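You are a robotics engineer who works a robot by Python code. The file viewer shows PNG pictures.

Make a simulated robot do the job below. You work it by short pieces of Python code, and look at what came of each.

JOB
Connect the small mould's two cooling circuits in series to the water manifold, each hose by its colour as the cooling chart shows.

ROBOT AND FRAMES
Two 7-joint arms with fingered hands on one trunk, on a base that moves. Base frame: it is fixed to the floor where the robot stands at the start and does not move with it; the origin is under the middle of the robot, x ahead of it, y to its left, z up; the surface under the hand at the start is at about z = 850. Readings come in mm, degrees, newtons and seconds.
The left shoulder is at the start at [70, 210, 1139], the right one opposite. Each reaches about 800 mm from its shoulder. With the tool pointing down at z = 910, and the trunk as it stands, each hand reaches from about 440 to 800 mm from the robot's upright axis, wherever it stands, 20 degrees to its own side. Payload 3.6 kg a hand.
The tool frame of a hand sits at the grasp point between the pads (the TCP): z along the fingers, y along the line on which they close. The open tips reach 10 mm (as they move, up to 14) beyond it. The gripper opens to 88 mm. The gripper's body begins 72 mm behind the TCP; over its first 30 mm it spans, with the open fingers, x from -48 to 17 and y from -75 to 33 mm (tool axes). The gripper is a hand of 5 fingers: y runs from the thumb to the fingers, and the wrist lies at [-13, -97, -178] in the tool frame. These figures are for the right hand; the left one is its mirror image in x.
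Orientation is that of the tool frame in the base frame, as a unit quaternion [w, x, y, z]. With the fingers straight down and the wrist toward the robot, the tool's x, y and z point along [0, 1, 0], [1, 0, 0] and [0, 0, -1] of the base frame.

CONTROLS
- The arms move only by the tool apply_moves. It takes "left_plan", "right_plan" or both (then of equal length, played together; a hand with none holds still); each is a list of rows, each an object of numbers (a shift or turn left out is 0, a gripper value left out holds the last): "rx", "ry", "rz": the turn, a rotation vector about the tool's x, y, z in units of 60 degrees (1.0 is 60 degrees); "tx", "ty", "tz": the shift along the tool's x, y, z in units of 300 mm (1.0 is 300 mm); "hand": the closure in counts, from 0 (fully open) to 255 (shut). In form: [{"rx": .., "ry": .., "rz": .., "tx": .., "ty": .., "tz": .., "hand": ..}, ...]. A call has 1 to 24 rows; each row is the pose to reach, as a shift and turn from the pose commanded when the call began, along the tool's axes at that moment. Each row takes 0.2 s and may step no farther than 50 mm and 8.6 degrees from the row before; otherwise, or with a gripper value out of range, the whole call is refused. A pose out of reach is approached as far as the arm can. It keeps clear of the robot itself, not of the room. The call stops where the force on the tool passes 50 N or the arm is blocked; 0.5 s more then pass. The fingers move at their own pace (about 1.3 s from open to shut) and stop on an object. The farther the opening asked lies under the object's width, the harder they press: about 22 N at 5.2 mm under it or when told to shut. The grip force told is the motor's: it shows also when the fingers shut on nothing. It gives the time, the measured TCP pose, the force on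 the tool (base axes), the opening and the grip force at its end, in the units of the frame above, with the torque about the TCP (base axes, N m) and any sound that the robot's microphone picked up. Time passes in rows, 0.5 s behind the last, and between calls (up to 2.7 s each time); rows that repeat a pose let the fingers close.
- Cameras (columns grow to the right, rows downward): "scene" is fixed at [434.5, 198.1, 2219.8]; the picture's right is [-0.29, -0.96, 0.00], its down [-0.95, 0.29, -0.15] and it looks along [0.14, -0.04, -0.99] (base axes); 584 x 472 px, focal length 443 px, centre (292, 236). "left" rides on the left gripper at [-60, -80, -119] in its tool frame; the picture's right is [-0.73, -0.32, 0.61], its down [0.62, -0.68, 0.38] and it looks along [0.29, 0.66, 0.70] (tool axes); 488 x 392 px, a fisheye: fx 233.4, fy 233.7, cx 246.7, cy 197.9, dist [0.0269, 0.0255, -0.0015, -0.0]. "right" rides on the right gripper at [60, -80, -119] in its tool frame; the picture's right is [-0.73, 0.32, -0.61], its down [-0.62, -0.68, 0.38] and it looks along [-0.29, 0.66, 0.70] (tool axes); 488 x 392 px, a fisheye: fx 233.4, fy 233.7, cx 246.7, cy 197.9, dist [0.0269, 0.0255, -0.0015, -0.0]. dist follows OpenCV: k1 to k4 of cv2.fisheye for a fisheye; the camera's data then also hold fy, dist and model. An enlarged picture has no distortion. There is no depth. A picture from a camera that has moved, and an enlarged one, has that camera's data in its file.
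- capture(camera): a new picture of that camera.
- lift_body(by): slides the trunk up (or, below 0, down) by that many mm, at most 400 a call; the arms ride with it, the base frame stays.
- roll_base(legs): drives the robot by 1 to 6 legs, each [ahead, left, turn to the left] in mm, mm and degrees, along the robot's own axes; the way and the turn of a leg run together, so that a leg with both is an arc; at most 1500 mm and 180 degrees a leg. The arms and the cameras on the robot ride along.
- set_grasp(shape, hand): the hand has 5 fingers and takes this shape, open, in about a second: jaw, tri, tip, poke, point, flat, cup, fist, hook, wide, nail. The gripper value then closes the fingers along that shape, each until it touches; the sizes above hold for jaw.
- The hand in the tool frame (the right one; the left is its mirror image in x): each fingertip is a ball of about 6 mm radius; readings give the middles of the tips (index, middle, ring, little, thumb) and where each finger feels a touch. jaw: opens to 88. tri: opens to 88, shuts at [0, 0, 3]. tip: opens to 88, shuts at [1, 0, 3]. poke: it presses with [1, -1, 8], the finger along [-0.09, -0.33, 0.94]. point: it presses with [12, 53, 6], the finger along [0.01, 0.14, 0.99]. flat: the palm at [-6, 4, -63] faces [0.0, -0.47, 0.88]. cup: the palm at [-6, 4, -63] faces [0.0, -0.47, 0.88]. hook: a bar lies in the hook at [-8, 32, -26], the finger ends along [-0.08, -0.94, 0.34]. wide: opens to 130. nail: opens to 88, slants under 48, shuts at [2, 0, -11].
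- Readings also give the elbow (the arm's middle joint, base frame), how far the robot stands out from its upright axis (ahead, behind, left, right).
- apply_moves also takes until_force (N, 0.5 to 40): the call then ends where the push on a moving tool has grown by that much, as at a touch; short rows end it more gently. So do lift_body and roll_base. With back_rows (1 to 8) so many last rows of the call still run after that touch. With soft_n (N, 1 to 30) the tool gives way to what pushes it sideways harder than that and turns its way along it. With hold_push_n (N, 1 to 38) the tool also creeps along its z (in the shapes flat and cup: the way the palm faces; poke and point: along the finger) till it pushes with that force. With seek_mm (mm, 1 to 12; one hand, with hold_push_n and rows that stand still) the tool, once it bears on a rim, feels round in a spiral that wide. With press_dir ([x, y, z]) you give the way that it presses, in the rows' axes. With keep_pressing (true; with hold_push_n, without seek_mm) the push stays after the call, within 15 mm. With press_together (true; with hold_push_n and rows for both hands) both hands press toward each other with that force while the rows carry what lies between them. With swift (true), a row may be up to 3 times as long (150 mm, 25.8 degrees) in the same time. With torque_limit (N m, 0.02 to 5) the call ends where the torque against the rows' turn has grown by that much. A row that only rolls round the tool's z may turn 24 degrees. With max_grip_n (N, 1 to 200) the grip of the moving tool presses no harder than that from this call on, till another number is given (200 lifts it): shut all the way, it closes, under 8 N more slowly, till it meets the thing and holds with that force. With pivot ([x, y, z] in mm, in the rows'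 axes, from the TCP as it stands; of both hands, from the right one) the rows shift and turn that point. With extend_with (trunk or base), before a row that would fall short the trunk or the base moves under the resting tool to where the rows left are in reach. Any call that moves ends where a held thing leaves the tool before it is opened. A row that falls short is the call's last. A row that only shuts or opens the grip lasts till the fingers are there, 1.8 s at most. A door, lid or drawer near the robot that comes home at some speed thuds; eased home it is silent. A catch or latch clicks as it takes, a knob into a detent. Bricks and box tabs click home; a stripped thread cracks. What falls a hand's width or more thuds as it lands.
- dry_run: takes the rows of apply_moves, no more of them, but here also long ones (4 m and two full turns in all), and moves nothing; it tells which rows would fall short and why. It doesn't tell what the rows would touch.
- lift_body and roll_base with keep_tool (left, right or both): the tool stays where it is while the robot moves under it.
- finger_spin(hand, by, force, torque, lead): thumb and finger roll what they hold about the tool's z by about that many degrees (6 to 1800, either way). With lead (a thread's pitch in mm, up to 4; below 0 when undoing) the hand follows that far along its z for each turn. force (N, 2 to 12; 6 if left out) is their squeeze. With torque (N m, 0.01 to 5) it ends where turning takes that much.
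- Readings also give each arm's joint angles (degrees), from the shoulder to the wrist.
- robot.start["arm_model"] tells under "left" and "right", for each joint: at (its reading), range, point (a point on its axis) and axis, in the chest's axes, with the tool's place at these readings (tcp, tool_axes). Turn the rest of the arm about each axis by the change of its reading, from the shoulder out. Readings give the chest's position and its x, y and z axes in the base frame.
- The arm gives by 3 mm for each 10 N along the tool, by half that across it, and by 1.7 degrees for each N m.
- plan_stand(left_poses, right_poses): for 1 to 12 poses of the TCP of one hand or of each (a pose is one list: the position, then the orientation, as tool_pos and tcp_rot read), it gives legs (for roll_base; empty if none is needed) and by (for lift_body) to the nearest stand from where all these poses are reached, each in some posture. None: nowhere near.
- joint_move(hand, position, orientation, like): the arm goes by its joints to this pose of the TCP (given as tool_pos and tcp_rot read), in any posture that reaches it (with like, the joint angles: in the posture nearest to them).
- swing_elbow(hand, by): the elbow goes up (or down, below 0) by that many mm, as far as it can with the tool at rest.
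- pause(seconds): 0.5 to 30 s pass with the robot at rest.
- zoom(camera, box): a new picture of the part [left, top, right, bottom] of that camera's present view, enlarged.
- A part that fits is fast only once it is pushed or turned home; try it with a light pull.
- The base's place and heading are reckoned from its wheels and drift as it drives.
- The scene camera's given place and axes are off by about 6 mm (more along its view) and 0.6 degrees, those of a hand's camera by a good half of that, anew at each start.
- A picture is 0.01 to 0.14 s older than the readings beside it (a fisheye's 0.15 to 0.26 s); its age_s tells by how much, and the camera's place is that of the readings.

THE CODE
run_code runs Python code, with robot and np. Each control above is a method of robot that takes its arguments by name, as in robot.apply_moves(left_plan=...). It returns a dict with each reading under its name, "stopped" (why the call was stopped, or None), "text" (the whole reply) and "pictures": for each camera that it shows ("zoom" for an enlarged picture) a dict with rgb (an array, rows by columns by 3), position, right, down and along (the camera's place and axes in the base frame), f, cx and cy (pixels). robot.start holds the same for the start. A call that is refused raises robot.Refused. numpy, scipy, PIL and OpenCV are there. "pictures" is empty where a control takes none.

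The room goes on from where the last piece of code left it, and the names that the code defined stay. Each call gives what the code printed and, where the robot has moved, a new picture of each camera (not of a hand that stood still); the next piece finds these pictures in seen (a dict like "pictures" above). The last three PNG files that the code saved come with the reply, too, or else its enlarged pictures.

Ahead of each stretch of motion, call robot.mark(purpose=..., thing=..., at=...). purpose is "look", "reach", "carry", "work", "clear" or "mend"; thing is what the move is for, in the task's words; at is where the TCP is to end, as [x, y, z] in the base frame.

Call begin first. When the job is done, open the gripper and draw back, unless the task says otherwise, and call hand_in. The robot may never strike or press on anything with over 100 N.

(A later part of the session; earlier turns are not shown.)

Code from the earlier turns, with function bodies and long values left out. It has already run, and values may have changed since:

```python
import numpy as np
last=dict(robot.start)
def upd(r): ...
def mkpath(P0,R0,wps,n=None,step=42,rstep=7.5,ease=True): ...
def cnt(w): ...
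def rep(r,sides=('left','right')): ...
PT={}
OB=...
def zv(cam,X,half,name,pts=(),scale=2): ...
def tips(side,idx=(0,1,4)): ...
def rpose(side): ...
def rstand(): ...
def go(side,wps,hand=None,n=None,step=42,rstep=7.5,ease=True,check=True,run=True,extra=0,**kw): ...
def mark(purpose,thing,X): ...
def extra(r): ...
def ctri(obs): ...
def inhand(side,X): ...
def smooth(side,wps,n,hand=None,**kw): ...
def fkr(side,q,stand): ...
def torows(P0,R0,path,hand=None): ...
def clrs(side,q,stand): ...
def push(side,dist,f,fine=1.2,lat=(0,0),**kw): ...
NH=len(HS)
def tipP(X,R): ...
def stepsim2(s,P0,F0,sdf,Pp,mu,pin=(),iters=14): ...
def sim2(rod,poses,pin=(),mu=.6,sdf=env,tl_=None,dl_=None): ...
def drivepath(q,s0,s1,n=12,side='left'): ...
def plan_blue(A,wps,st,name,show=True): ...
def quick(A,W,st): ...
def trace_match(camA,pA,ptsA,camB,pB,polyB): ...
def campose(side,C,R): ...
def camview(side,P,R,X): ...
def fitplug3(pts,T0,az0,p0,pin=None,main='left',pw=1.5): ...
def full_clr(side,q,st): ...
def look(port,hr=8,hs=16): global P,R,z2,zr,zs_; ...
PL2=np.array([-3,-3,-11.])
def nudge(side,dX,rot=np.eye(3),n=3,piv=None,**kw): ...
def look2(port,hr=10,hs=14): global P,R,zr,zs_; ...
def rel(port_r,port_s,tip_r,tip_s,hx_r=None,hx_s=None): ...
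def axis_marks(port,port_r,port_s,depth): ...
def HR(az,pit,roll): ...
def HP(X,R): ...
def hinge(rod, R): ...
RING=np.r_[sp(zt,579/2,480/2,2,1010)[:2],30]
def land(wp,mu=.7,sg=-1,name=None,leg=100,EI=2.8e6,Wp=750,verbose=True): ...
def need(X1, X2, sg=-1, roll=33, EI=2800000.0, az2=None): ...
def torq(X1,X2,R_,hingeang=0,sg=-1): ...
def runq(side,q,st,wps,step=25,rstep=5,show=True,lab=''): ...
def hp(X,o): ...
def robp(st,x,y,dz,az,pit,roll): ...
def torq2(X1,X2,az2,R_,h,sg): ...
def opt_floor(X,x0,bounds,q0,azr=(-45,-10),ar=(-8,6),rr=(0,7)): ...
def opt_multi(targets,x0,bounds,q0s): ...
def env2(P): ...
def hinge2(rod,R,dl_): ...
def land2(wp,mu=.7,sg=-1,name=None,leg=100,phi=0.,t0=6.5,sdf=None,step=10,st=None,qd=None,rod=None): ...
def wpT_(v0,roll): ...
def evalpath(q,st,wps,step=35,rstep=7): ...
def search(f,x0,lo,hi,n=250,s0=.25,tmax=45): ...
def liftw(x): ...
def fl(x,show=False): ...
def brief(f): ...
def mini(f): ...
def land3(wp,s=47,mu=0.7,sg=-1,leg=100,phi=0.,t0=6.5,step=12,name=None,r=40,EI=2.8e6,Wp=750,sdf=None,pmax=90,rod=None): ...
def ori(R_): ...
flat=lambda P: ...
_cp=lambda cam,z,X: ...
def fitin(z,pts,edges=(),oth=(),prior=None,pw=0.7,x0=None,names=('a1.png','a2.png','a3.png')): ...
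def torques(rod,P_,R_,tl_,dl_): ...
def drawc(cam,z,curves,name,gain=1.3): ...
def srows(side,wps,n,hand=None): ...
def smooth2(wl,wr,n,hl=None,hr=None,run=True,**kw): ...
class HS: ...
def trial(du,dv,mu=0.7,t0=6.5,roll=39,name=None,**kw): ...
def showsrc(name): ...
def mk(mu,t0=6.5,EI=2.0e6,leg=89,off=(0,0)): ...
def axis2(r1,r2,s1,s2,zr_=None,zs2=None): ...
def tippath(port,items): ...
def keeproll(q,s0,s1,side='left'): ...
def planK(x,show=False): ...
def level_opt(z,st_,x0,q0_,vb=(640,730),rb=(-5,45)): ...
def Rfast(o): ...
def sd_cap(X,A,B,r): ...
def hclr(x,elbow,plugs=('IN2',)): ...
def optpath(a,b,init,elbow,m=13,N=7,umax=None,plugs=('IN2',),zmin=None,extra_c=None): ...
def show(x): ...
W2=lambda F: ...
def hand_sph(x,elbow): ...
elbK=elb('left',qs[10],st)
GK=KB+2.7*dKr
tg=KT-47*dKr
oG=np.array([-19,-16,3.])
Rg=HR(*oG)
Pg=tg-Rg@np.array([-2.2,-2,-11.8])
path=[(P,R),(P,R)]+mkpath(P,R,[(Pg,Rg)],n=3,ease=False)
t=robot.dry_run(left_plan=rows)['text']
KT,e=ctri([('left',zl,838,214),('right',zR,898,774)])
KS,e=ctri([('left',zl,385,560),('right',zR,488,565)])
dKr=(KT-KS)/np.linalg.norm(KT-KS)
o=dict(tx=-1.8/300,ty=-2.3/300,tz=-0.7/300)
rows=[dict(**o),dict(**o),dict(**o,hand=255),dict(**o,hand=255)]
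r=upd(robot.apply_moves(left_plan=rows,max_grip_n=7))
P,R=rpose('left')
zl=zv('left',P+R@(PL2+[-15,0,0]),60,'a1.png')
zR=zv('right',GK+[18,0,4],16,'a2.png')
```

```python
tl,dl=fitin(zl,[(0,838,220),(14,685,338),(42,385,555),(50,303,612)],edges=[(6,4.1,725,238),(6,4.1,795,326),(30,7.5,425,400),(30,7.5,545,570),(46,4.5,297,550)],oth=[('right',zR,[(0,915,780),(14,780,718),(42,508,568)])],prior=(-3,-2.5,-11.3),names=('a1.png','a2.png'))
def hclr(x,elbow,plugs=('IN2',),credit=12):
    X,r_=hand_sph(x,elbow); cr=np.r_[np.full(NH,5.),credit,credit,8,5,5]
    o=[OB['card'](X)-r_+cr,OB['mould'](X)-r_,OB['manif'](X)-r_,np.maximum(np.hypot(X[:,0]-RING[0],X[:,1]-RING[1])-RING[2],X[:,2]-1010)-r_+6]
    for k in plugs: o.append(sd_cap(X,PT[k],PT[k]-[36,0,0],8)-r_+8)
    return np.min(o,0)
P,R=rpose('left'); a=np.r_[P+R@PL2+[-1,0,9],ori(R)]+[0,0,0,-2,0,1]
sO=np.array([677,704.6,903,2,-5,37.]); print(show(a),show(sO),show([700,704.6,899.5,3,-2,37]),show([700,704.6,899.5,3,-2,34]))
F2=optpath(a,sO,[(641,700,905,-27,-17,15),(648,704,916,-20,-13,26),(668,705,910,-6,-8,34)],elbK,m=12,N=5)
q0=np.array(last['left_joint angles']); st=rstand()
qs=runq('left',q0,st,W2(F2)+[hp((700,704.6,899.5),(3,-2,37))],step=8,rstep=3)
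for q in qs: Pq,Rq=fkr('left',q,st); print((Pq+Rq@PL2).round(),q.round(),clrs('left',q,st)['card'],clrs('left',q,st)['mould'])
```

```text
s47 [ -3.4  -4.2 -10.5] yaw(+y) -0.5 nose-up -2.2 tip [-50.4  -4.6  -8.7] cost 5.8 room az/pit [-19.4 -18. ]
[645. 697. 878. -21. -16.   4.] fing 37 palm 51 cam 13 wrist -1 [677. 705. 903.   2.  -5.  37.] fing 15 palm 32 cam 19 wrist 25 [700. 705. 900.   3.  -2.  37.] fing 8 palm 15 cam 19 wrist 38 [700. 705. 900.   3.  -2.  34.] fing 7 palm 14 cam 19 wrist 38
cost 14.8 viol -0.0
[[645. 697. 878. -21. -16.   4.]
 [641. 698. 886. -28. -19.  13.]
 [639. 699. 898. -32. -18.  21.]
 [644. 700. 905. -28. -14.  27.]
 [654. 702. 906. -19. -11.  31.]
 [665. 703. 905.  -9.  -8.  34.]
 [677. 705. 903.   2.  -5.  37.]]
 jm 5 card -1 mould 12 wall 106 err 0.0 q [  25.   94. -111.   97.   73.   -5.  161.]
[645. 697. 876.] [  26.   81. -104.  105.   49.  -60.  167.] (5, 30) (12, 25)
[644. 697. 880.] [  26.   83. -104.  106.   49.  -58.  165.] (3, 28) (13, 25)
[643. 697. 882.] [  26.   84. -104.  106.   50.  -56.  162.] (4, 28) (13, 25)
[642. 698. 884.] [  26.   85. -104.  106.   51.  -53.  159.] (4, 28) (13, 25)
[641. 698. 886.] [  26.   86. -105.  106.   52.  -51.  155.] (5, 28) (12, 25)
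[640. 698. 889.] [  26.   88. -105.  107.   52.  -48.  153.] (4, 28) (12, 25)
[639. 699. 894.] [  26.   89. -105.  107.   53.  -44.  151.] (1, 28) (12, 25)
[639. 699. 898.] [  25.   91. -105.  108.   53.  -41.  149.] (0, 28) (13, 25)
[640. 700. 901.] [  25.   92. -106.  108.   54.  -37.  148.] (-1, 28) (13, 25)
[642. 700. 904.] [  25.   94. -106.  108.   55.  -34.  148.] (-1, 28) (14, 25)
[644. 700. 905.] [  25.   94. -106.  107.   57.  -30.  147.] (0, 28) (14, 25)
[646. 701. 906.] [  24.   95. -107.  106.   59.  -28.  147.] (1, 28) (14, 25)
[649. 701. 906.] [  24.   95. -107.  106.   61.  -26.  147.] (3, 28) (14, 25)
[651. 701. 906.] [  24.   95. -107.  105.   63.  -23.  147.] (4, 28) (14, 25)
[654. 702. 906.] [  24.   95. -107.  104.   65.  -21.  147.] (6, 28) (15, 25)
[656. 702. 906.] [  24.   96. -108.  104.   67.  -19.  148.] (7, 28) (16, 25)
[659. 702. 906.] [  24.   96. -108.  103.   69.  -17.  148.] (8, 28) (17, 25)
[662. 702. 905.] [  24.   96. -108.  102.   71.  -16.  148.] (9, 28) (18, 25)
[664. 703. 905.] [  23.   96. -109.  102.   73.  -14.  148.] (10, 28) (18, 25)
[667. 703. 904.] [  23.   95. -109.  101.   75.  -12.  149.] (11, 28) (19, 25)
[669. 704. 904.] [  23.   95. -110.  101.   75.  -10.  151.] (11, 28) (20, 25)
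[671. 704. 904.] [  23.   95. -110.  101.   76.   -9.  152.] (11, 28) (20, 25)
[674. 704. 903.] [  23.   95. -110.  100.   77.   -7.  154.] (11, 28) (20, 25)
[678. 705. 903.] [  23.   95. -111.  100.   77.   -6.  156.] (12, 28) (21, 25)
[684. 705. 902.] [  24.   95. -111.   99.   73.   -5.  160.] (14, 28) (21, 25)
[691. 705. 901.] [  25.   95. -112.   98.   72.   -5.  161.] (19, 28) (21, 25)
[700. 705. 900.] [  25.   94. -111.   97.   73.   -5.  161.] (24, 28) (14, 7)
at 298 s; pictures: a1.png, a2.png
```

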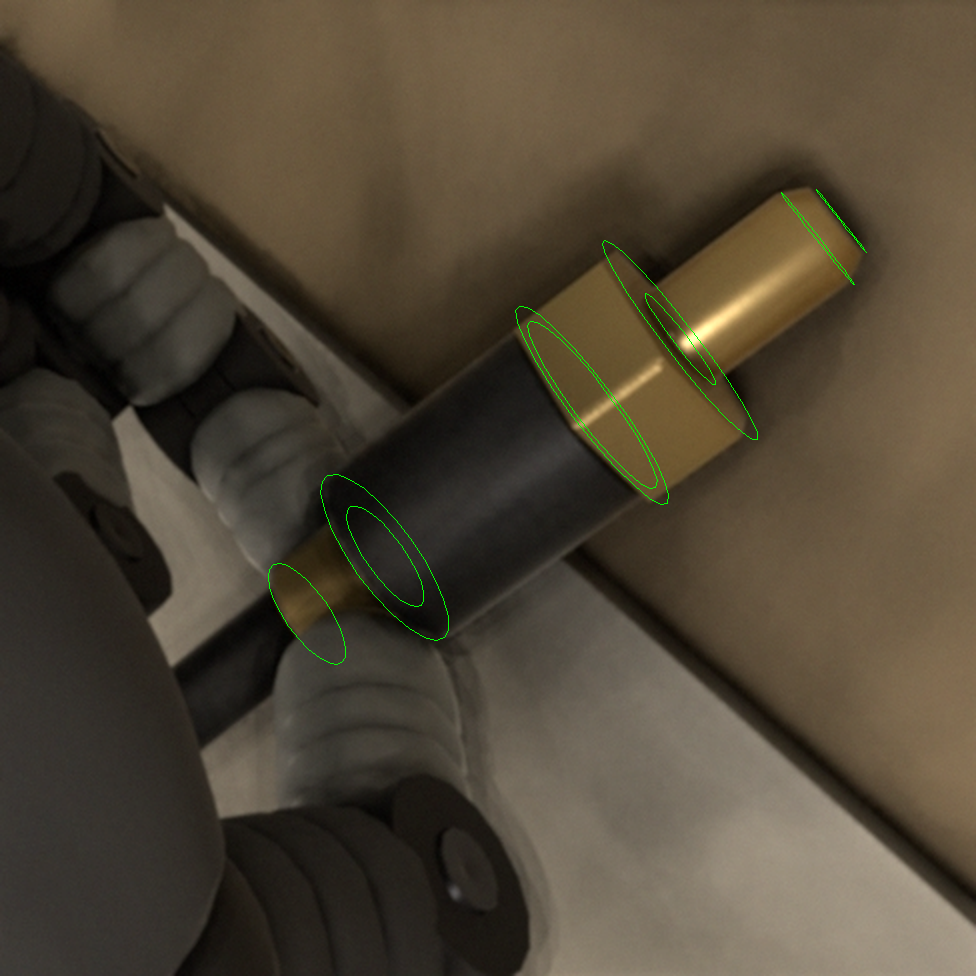

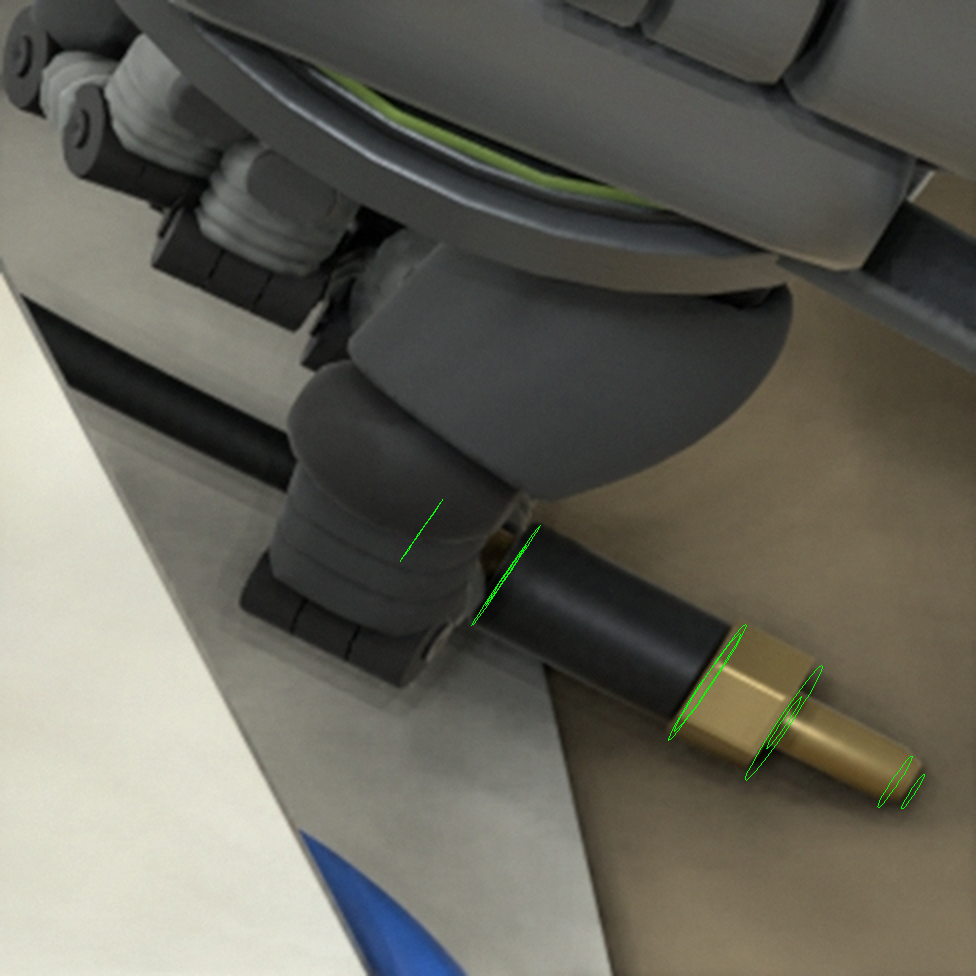

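```python
WF=W2(F2); mark('carry','black hose plug to OUT 1',WF[-1][0])
r=smooth('left',WF,20,until_force=3.5)
print(last['left_fingertips']); P,R=rpose('left'); print(P+R@PL2,ori(R))
look2('OUT1',hr=11)
```

```text
t 304.1 stopped None stand [ 225.59  469.94  -52.77 1389.7 ]
left P [680.94 698.57 891.8 ] F [-0.19  0.47 -0.1 ] w 3.5 g 6.7 q [20.3, 95.0, -108.3, 99.3, 85.4, -5.0, 147.3]
 room [673.34 698.62 891.8 ] ['left_touch: [[-2.5, 1.8, -10.1], -, -, -, [-1.2, -7.4, -11.2]]', "left joints allow a turn about the tool's z of: [0.0, 0.0]"]
[[-3.2, 5.6, -9.7], [7.1, -2.0, -49.2], [20.4, -4.0, -53.9], [31.4, -3.0, -59.3], [-2.0, -12.0, -11.3]]
[677.17 703.01 902.05] (np.float64(1.823936899887514), np.float64(-5.317846122376102), np.float64(37.25290957384675))
at 304 s; pictures: scene, left, a2.png, a3.png
```

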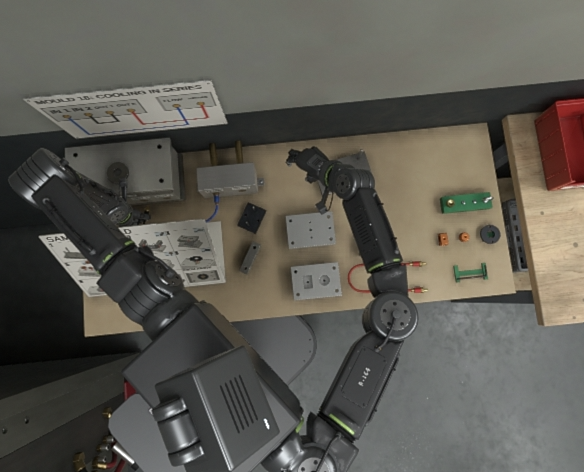

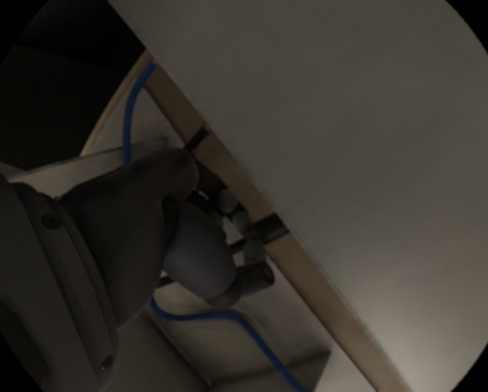

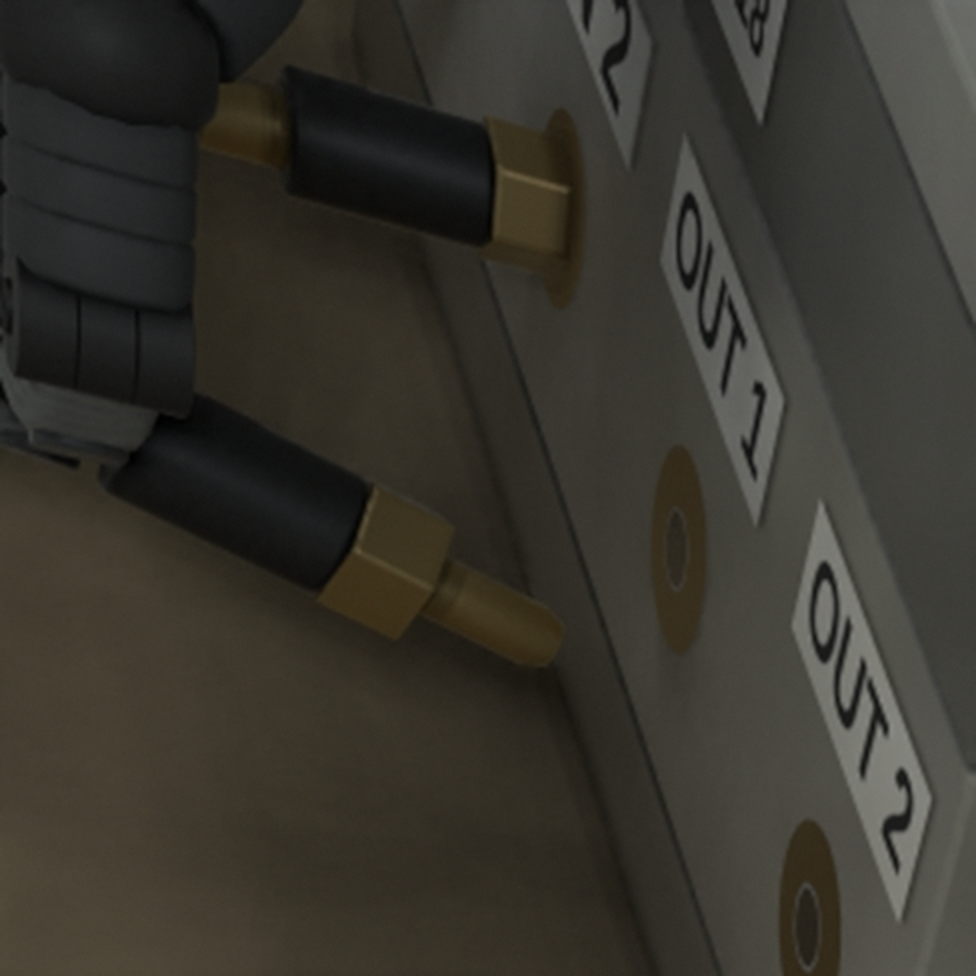

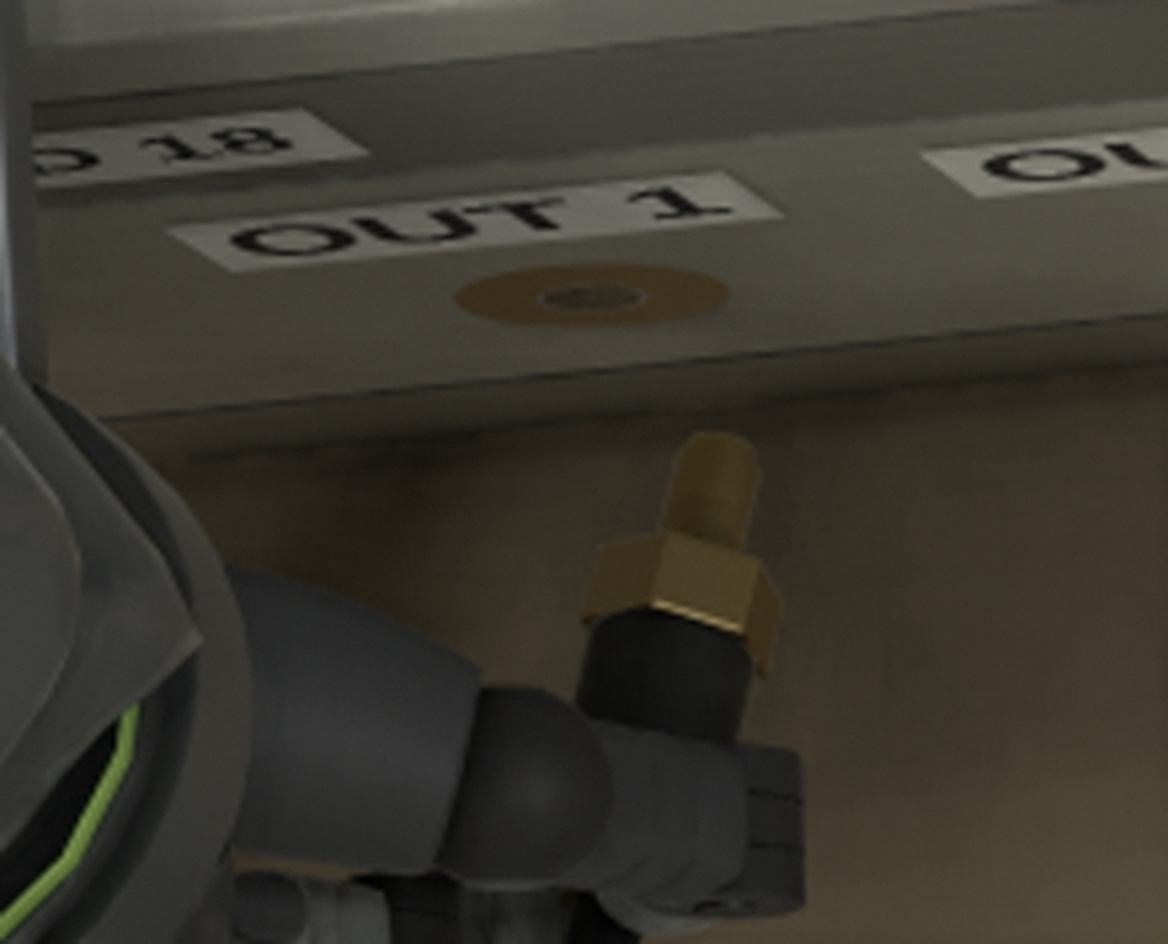

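```python
d_=rel((677,548),(591,297),(556,645),(722,440),(430,578),(697,560))
dP=axis2((556,645),(160,440),(722,440),(660,730))
P,R=rpose('left'); tl=R.T@(PT['OUT1']+d_-P); dl=R.T@dP; print(tl,dl,tl-47*dl)
q0=np.array(last['left_joint angles']); st=rstand()
for o in [(2,-5,37),(5,0,37),(8,3,37),(6,5,37),(8,8,37)]:
    Rn=HR(*o); dn=Rn@dl; Pn=tipP(PT['OUT1']+[2,0,0],Rn)
    print(o,np.degrees([np.arctan2(dn[1],dn[0]),np.arcsin(dn[2])]).round(),(Pn+Rn@PL2).round(),show(np.r_[Pn+Rn@PL2,o]))
    qs=runq('left',q0,st,[(Pn,Rn),hp((687,704.6,899.5),o),hp((700,704.6,899.5),o)],step=5,rstep=2)
```

```text
tip-port [-12.01  -7.69 -12.53] [0.14 0.14]
len 13.5 az -7.1 pitch -20.2
az -7.9 pitch -18.9
[-47.72  -2.18   2.12] [-0.96  0.02  0.28] [ -2.67  -2.89 -11.25]
(2, -5, 37) [ -8. -19.] [691. 711. 914.] [691. 711. 914.   2.  -5.  37.] fing 6 palm 19 cam 30 wrist 35
 jm 32 card 17 mould 9 wall 103 err 0.0 q [  23.   94. -108.   95.  107.   -8.  126.]
(5, 0, 37) [ -4. -14.] [690. 708. 911.] [690. 708. 911.   5.   0.  37.] fing 7 palm 30 cam 32 wrist 18
 jm 0 card 3 mould 18 wall 111 err 3.9 q [  65.   98. -147.   98.   60.  -10.  171.]
(8, 3, 37) [ -1. -11.] [689. 706. 908.] [689. 706. 908.   8.   3.  37.] fing 10 palm 37 cam 32 wrist 10
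 jm 5 card 7 mould 10 wall 107 err 14.0 q [  57.   98. -139.   98.   67.   -8.  167.]
(6, 5, 37) [-3. -9.] [689. 707. 907.] [689. 707. 907.   6.   5.  37.] fing 8 palm 39 cam 33 wrist 6
 jm 3 card 4 mould 10 wall 110 err 18.6 q [  64.  101. -143.   99.   60.  -11.  169.]
(8, 8, 37) [-1. -6.] [689. 706. 904.] [689. 706. 904.   8.   8.  37.] fing 10 palm 42 cam 33 wrist -2
 jm 3 card 3 mould 8 wall 106 err 28.7 q [  67.  104. -144.  101.   58.  -14.  169.]
at 304 s; pictures: none, as the robot has not moved
```

```python
for o in [(2,-5,37),(6,-5,37),(6,-5,34),(2,-5,33),(5,-7,33),(2,-3,34)]:
    Rn=HR(*o); dn=Rn@dl; Pn=tipP(PT['OUT1']+[2,0,0],Rn)
    print(o,np.degrees([np.arctan2(dn[1],dn[0]),np.arcsin(dn[2])]).round(),show(np.r_[Pn+Rn@PL2,o]),show(np.r_[700,704.6,899.5,o]))
    w=[(Pn,Rn),hp((687,704.6,899.5),o),hp((700,704.6,899.5),o)]
    qs=runq('left',q0,st,w,step=5,rstep=2); go('left',w,run=False,step=4,rstep=2,ease=False)
```

```text
(2, -5, 37) [ -8. -19.] [691. 711. 914.   2.  -5.  37.] fing 6 palm 19 cam 30 wrist 35 [700. 705. 900.   2.  -5.  37.] fing 8 palm 9 cam 15 wrist 42
 jm 32 card 17 mould 9 wall 103 err 0.0 q [  23.   94. -108.   95.  107.   -8.  126.]
22 every row is in reach
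(6, -5, 37) [ -4. -19.] [691. 707. 914.   6.  -5.  37.] fing 10 palm 22 cam 30 wrist 33 [700. 705. 900.   6.  -5.  37.] fing 8 palm 11 cam 15 wrist 42
 jm 29 card 16 mould 11 wall 104 err 0.0 q [  23.   94. -108.   96.  108.   -8.  129.]
21 every row is in reach
(6, -5, 34) [ -3. -19.] [691. 707. 915.   6.  -5.  34.] fing 12 palm 22 cam 30 wrist 34 [700. 705. 900.   6.  -5.  34.] fing 7 palm 10 cam 15 wrist 44
 jm 12 card 16 mould 10 wall 103 err 0.0 q [  22.   94. -106.   97.   88.  -11.  149.]
21 every row is in reach
(2, -5, 33) [ -7. -19.] [691. 710. 915.   2.  -5.  33.] fing 10 palm 20 cam 30 wrist 35 [700. 705. 900.   2.  -5.  33.] fing 7 palm 9 cam 15 wrist 44
 jm 12 card 16 mould 9 wall 103 err 0.0 q [  22.   94. -106.   97.   83.  -13.  150.]
22 every row is in reach
(5, -7, 33) [ -4. -21.] [692. 707. 916.   5.  -7.  33.] fing 13 palm 18 cam 29 wrist 42 [700. 705. 900.   5.  -7.  33.] fing 7 palm 6 cam 12 wrist 44
 jm 24 card 17 mould 6 wall 94 err 0.0 q [  22.   94. -105.   96.   96.  -14.  140.]
22 every row is in reach
(2, -3, 34) [ -7. -17.] [691. 710. 913.   2.  -3.  34.] fing 8 palm 23 cam 31 wrist 28 [700. 705. 900.   2.  -3.  34.] fing 8 palm 12 cam 17 wrist 41
 jm 0 card 14 mould 12 wall 103 err 0.0 q [  32.   95. -116.   98.   73.  -11.  160.]
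21 every row is in reach
at 304 s; pictures: scene
```

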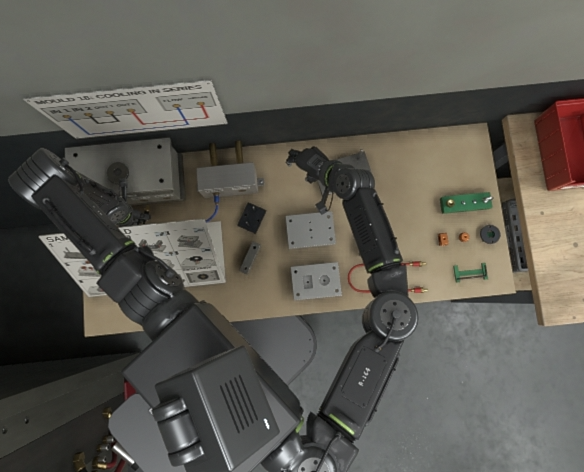

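```python
oI=(6,-5,36.5)
w=tippath('OUT1',[((-7,-2.5,-3),(4.5,-5,36.7)),((-3,0,1.0),oI)])
mark('carry','black hose plug to OUT 1',w[-1][0])
r=smooth('left',w,7,until_force=3)
look2('OUT1',hr=11); print(P+R@tl-PT['OUT1'])
```

```text
t 305.9 stopped None stand [ 225.59  469.94  -52.77 1389.7 ]
left P [688.68 703.25 904.8 ] F [1.9  0.17 0.1 ] w 3.5 g 6.5 q [21.1, 97.5, -107.7, 100.5, 94.4, -6.6, 141.9]
 room [681.05 703.37 904.8 ] ['left_touch: [[-3.2, 1.6, -11.1], -, -, -, [-1.8, -7.0, -10.3]]', "left joints allow a turn about the tool's z of: [0.0, 0.0]"]
[-4.32  0.44  0.5 ]
at 306 s; pictures: scene, left, a2.png, a3.png
```

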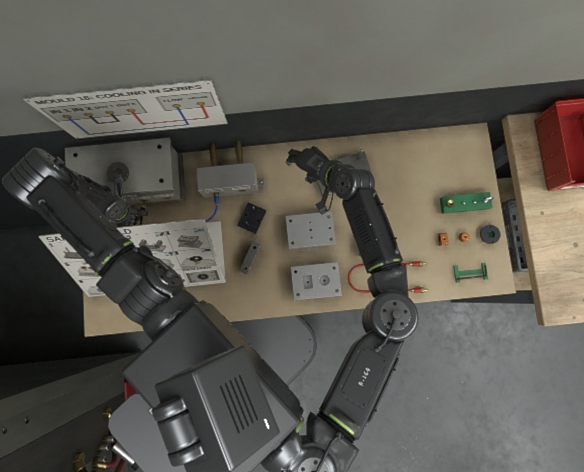

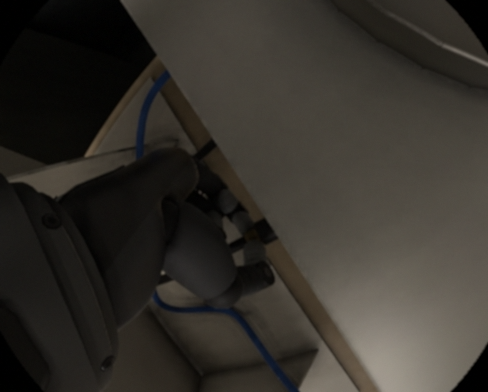

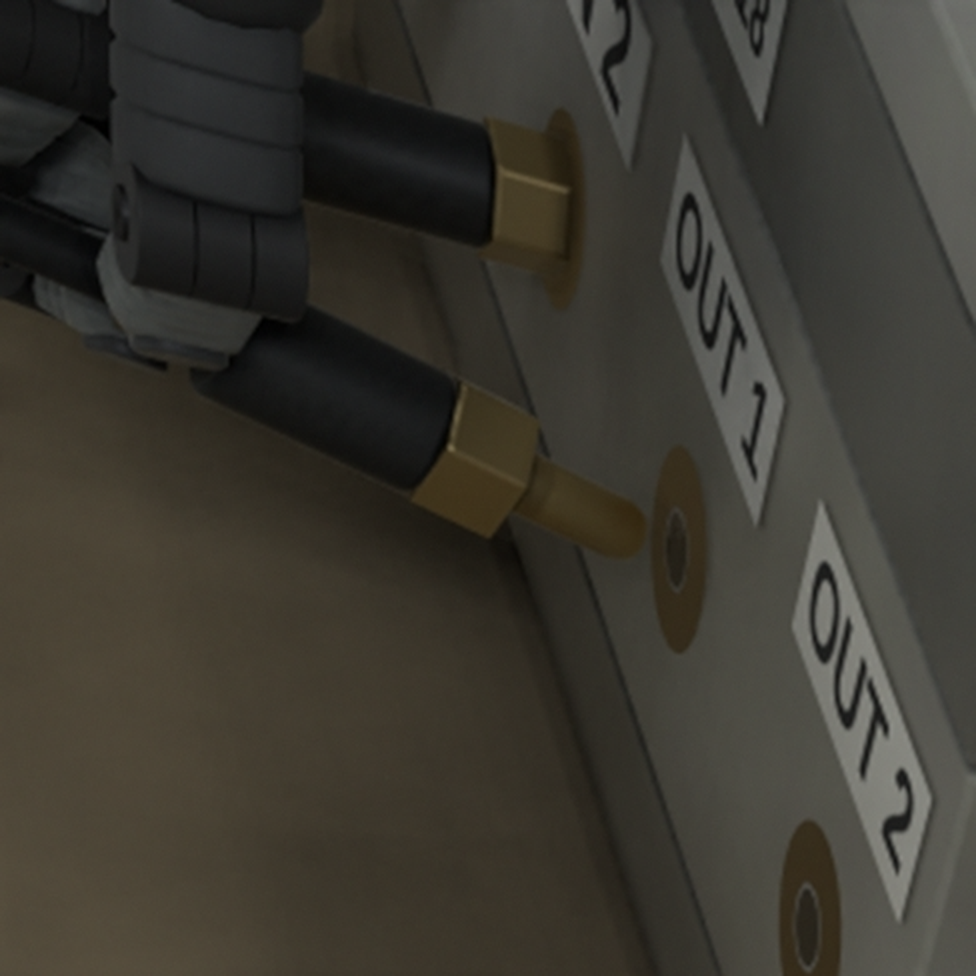

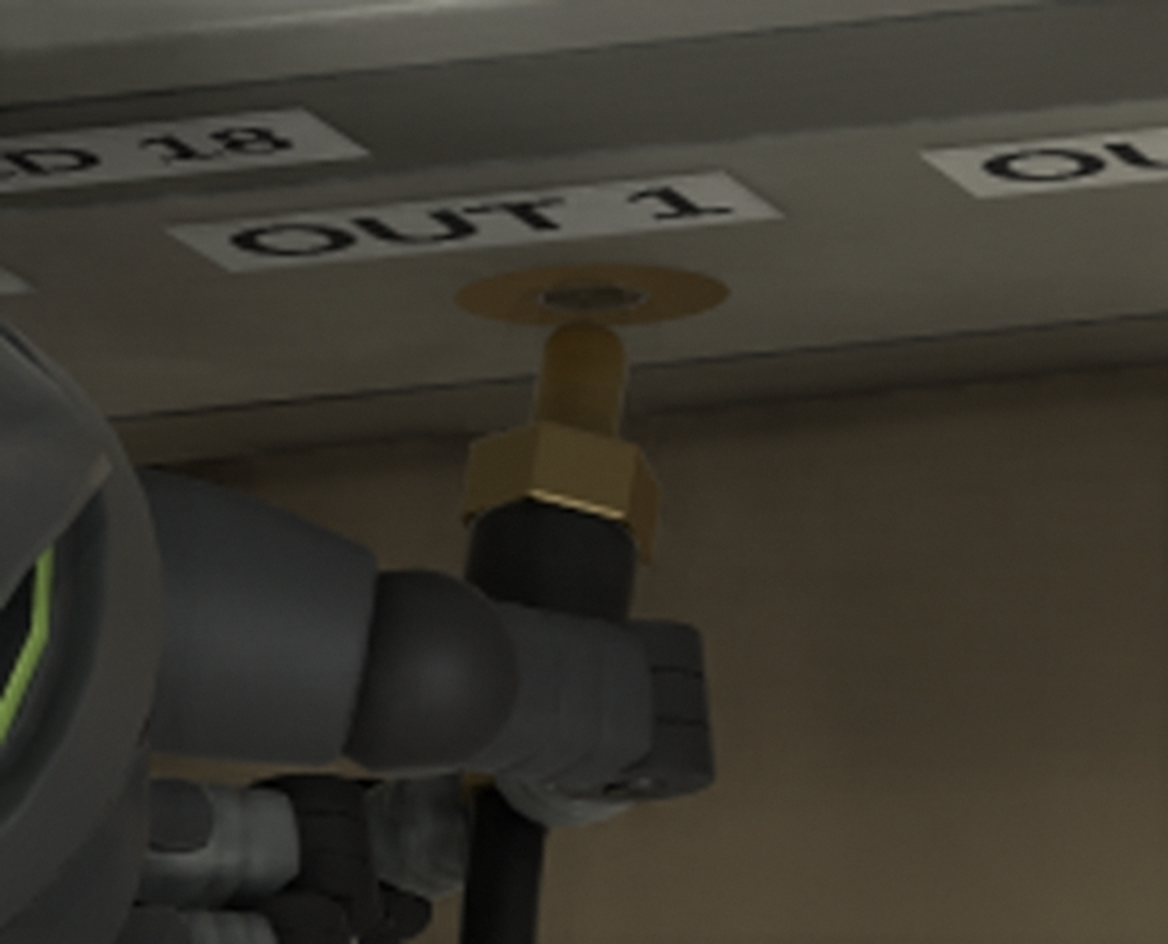

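```python
d_=rel((677,548),(591,297),(637,538),(587,328))
dP=axis2((637,538),(250,345),(587,328),(548,600))
P,R=rpose('left'); tl=R.T@(PT['OUT1']+d_-P); dl=R.T@dP
C=PT['OUT1']+d_-47*dP   # pinch point on the plug axis
# tip offsets from the port and share of the levelling done
plan=[((-2.3,None),0),((-1.0,None),0),((0.3,None),0),((1.6,None),0),((2.4,None),0.12),((2.8,None),0.3),((3.1,None),0.5),((3.4,None),0.7),((3.7,None),0.87),((4.2,None),1.0)]
path=[]
for (x,_),f in plan:
    d=dP*(1-f)+np.array([1.,0,0])*f; d/=np.linalg.norm(d)
    tipn=PT['OUT1']+np.array([1,dP[1]/dP[0]*(1-f),dP[2]/dP[0]*(1-f)])*x*np.array([1,0.6,0.6])
    path.append((P+(tipn-47*d-C),R))
print(np.array([p-P for p,_ in path]).round(1))
rows=torows(P,R,path); t=robot.dry_run(left_plan=rows)['text']; assert 'every row is in reach' in t
mark('work','black hose plug into OUT 1',path[-1][0])
r=upd(robot.apply_moves(left_plan=rows,until_force=5)); rep(r,('left',)); print(extra(r))
look2('OUT1',hr=11)
```

```text
tip-port [-3.42  0.65 -0.25] [0.39 0.39]
az -4.6 pitch -17.4
[[  1.1  -0.5   0.7]
 [  2.4  -0.6   0.4]
 [  3.7  -0.7   0.2]
 [  5.   -0.7  -0. ]
 [  5.3  -1.2  -1.8]
 [  5.1  -1.8  -4.2]
 [  4.8  -2.5  -7. ]
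 [  4.7  -3.2  -9.7]
 [  4.9  -3.8 -12.1]
 [  5.3  -4.2 -13.8]]
t 308.3 stopped None stand [ 225.    469.82  -52.77 1389.7 ]
left P [693.6  696.88 889.2 ] F [-1.65  0.08  0.2 ] w 3.5 g 6.2 q [21.7, 94.8, -108.0, 97.6, 97.7, -6.8, 139.4]
['left_touch: [[-1.8, 1.8, -9.0], -, -, -, [-2.6, -8.8, -10.8]]', "left joints allow a turn about the tool's z of: [0.0, 0.0]"]
at 308 s; pictures: scene, left, a2.png, a3.png
```

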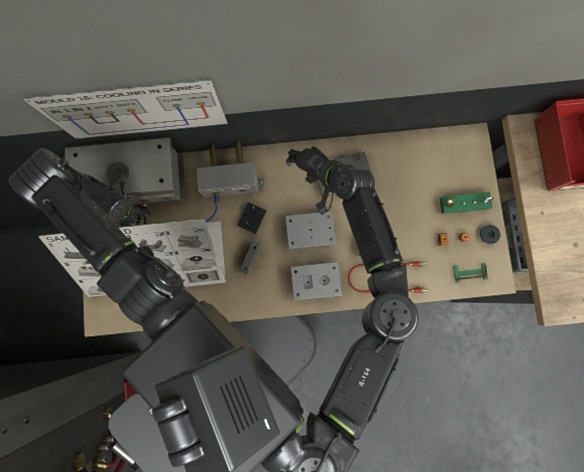

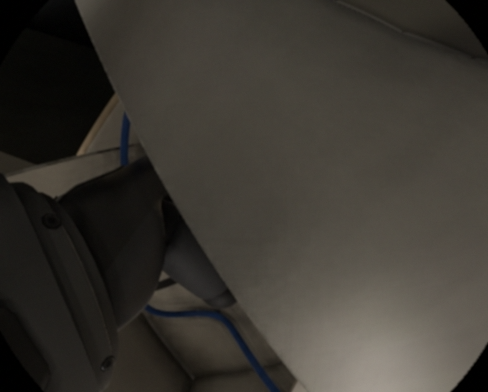

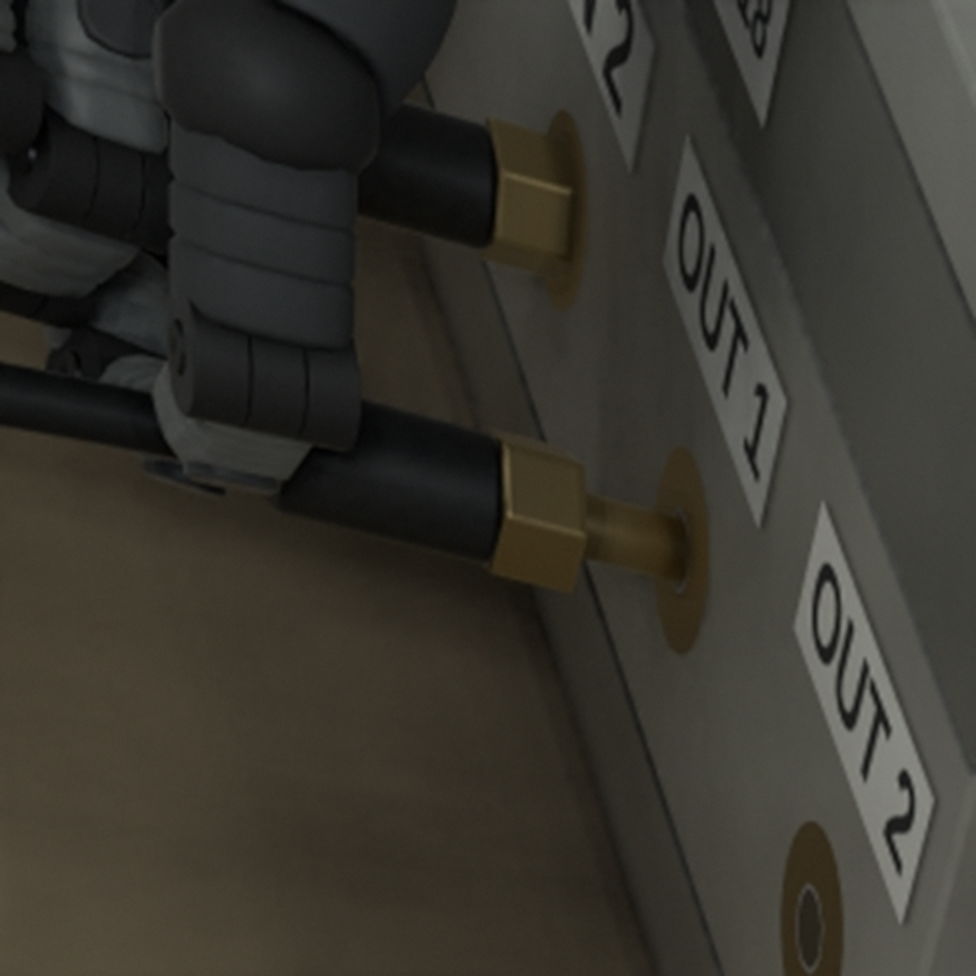

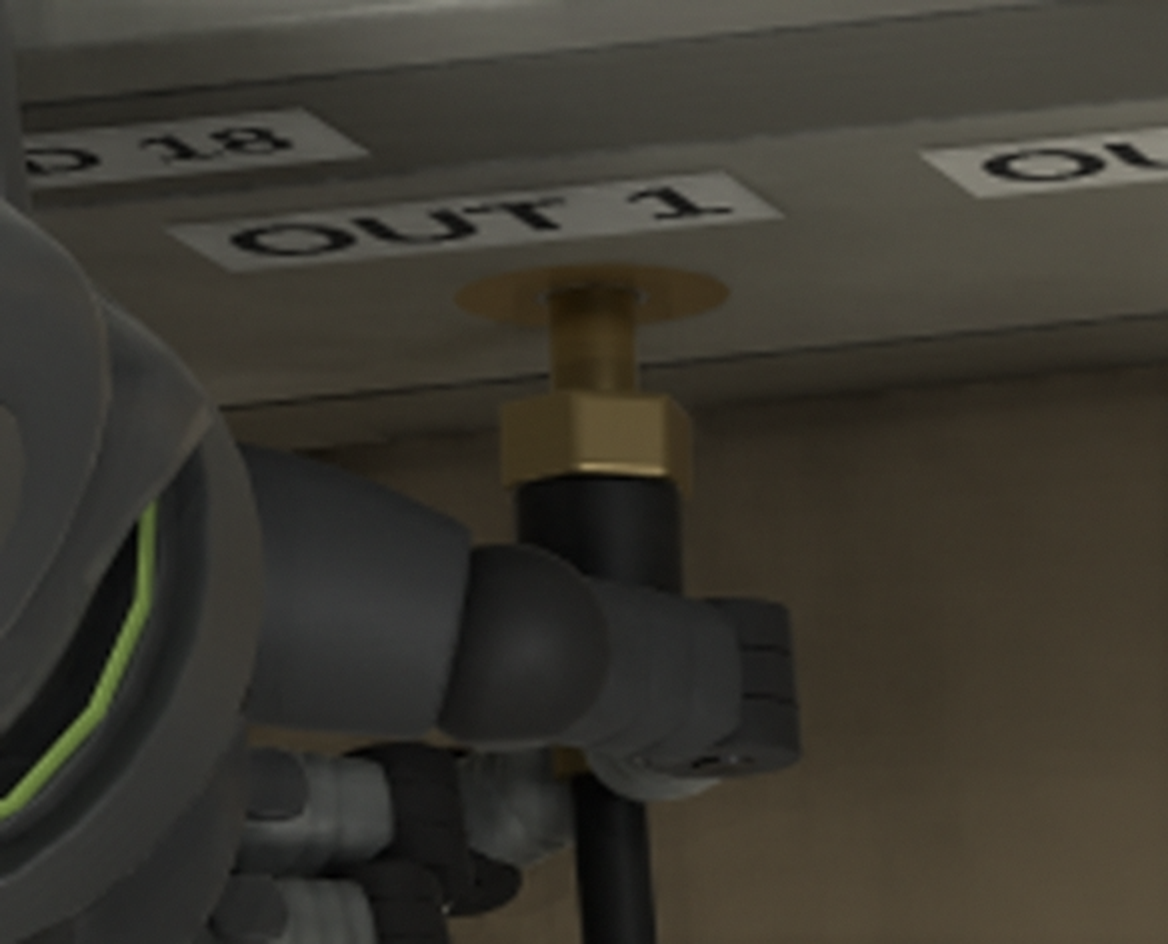

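```python
dP=axis2((680,548),(330,455),(593,297),(600,560)); print(last['left_fingertips'])
lat=(np.clip(dP[1]*44,-2,2),np.clip(dP[2]*44,-2,2)); print(lat)
P,R=rpose('left'); mark('work','black hose plug into OUT 1',P+[11,0,0])
r=push('left',20.7,21,fine=0.9,lat=lat)
print(last['left_fingertips']); look2('OUT1',hr=11)
```

```text
az -0.9 pitch -2.3
[[-3.2, 5.6, -9.7], [7.1, -2.0, -49.2], [20.4, -4.0, -53.9], [31.4, -3.0, -59.3], [-1.2, -11.5, -12.5]]
(np.float64(-0.6876016105937187), np.float64(-1.7538291737759057))
t 313.3 stopped None stand [ 219.53  470.18  -52.76 1390.  ]
left P [705.24 698.35 889.5 ] F [-21.61  -0.48  -0.7 ] w 2.9 g 6.9 q [24.6, 93.9, -109.2, 94.3, 111.1, -9.4, 126.3]
 tip [746.08 700.93 883.99] ['left_touch: [[-5.1, 4.6, -10.0], -, -, -, [-0.7, -8.2, -11.3]]']
[[-3.8, 6.7, -9.4], [7.1, -2.0, -49.2], [20.4, -4.0, -53.9], [31.4, -3.0, -59.3], [2.1, -9.8, -11.4]]
at 313 s; pictures: scene, left, a2.png, a3.png
```

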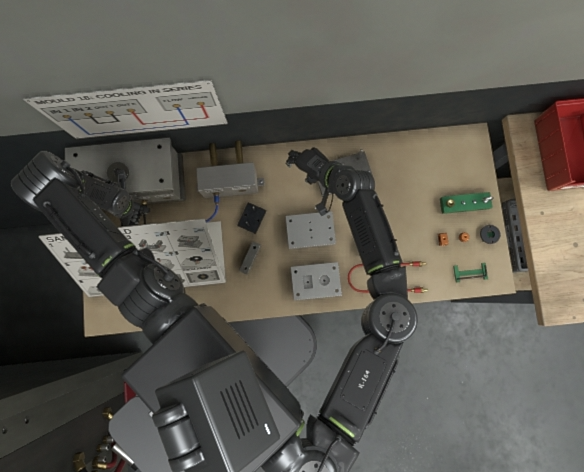

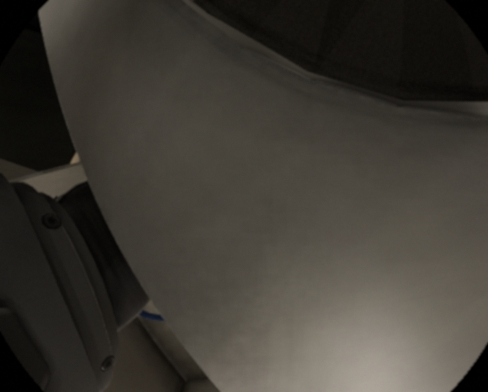

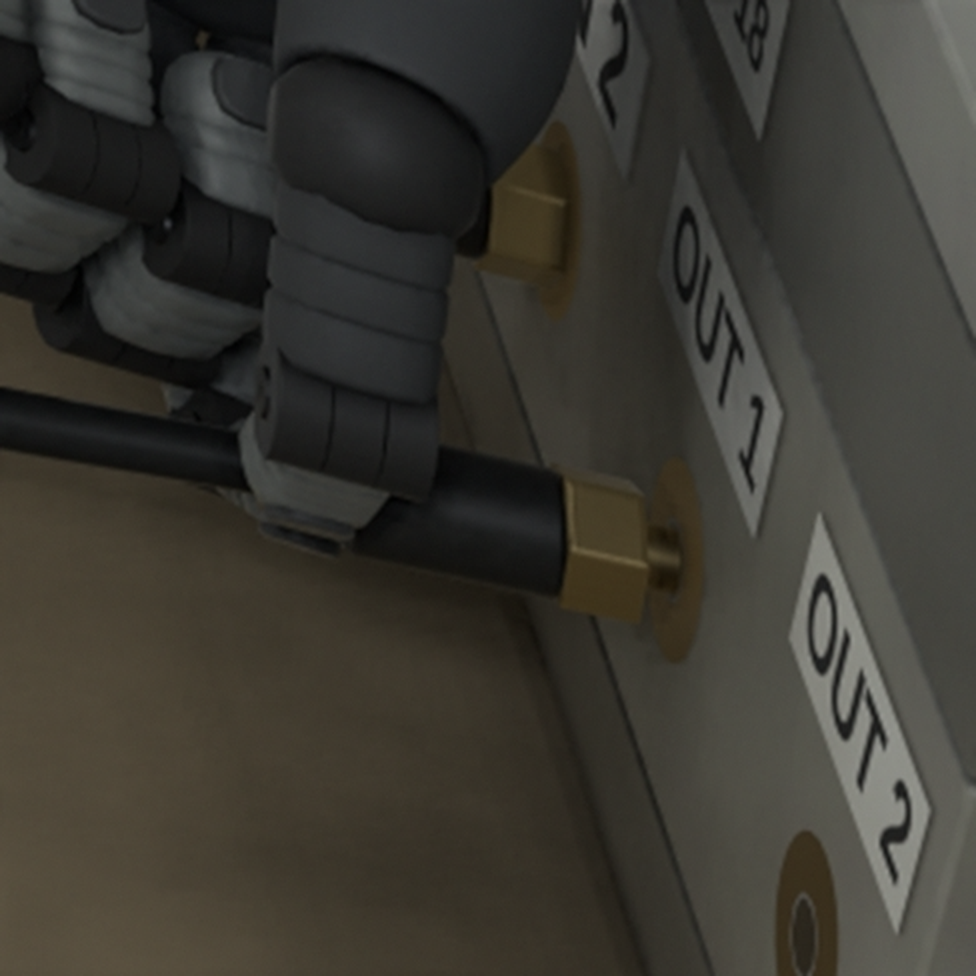

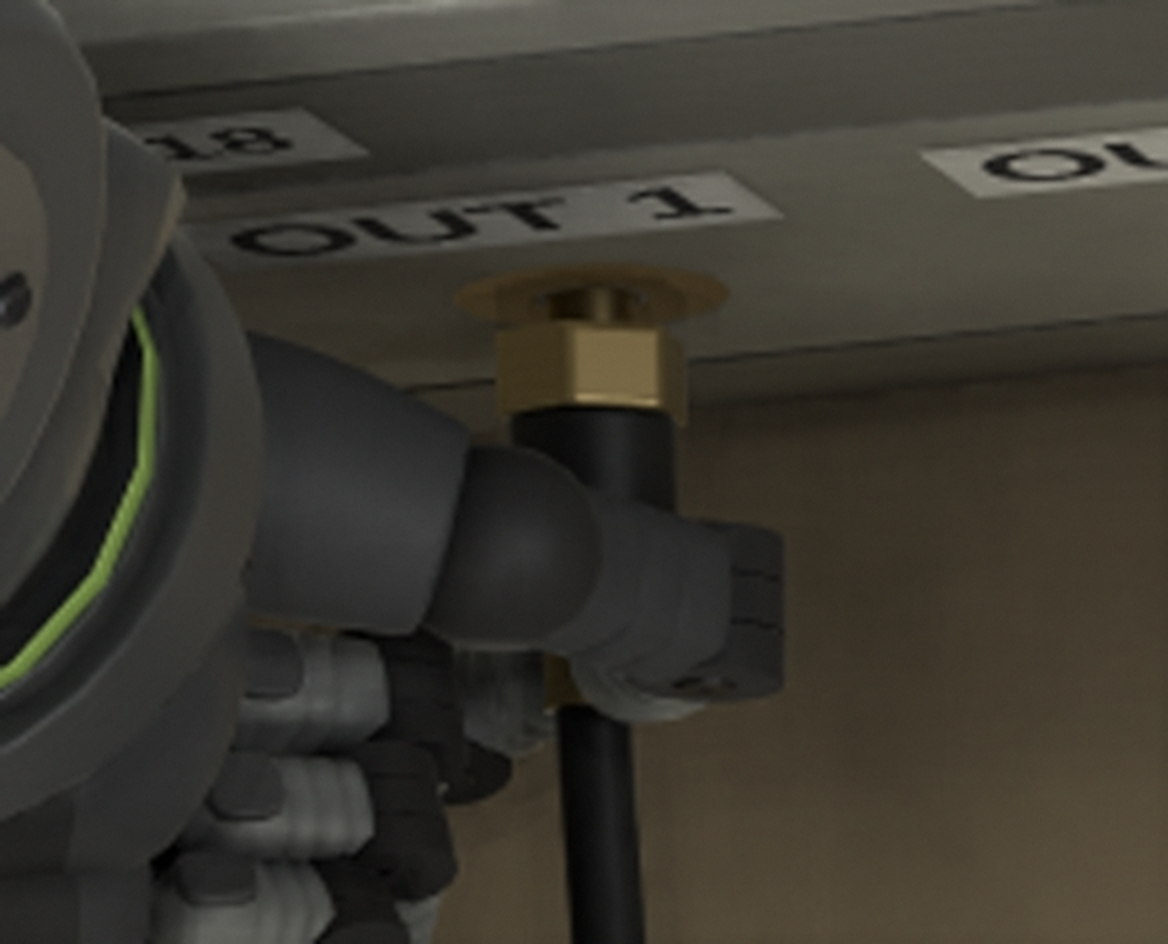

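```python
dP=axis2((672,558),(420,512),(592,297),(595,490)); print(last['left_wrist_torque'],last['left_contact_force'],last['left_touch'])
P,R=rpose('left'); print(P+R@PL2-PT['OUT1'],ori(R),clrs('left',np.array(last['left_joint angles']),rstand()))
zw=zv('right',np.array([725,710,990.]),30,'a1.png')
```

```text
az -4.6 pitch 7.0
[-0.02, -0.14, 0.14] [-21.3, 3.7, -0.7] [[-5.1, 4.6, -10.0], None, None, None, [-0.7, -8.2, -11.3]]
[-31.78  -1.69   0.29] (np.float64(6.1627072136421495), np.float64(-5.214753131084085), np.float64(36.31964018751987)) {'card': (41, 28), 'mould': (10, 7), 'manif': (147, 2), 'wall': (98, 25)}
at 313 s; pictures: a1.png
```

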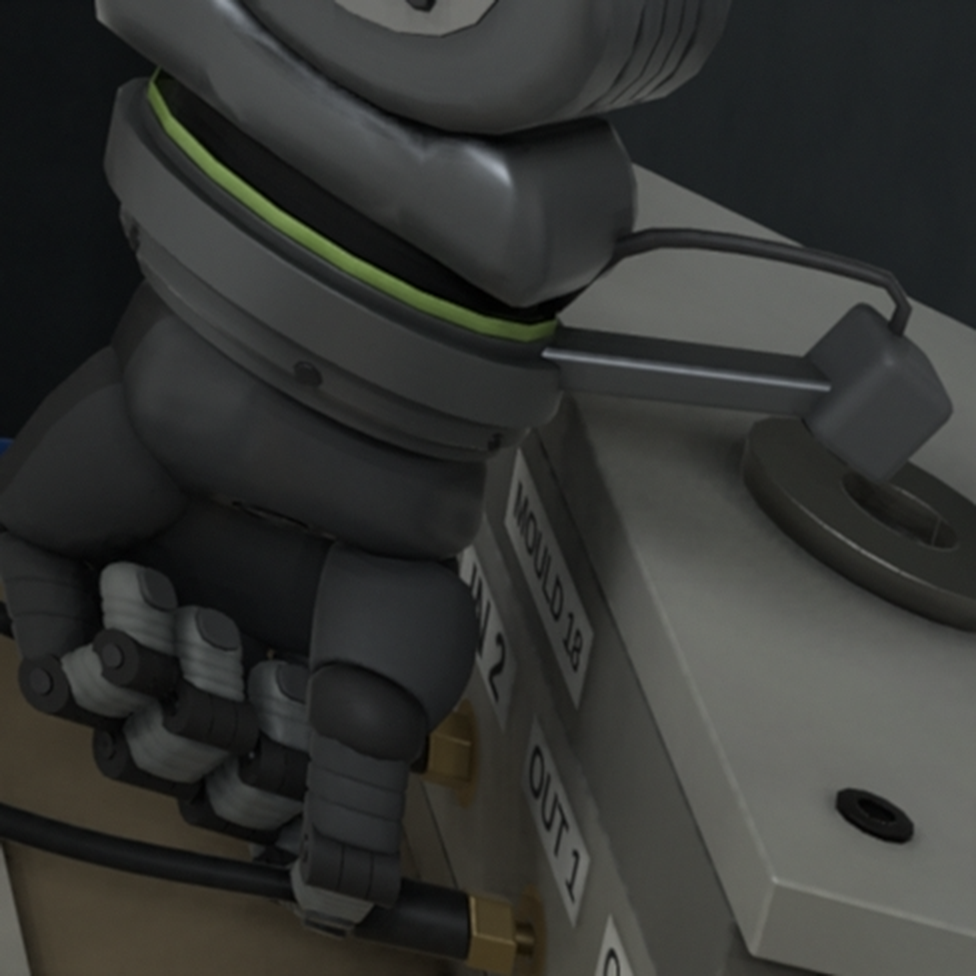

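```python
axis_marks('OUT1',(674,561),(591,297),10)
```

```text
at 313 s; pictures: a2.png, a3.png
```

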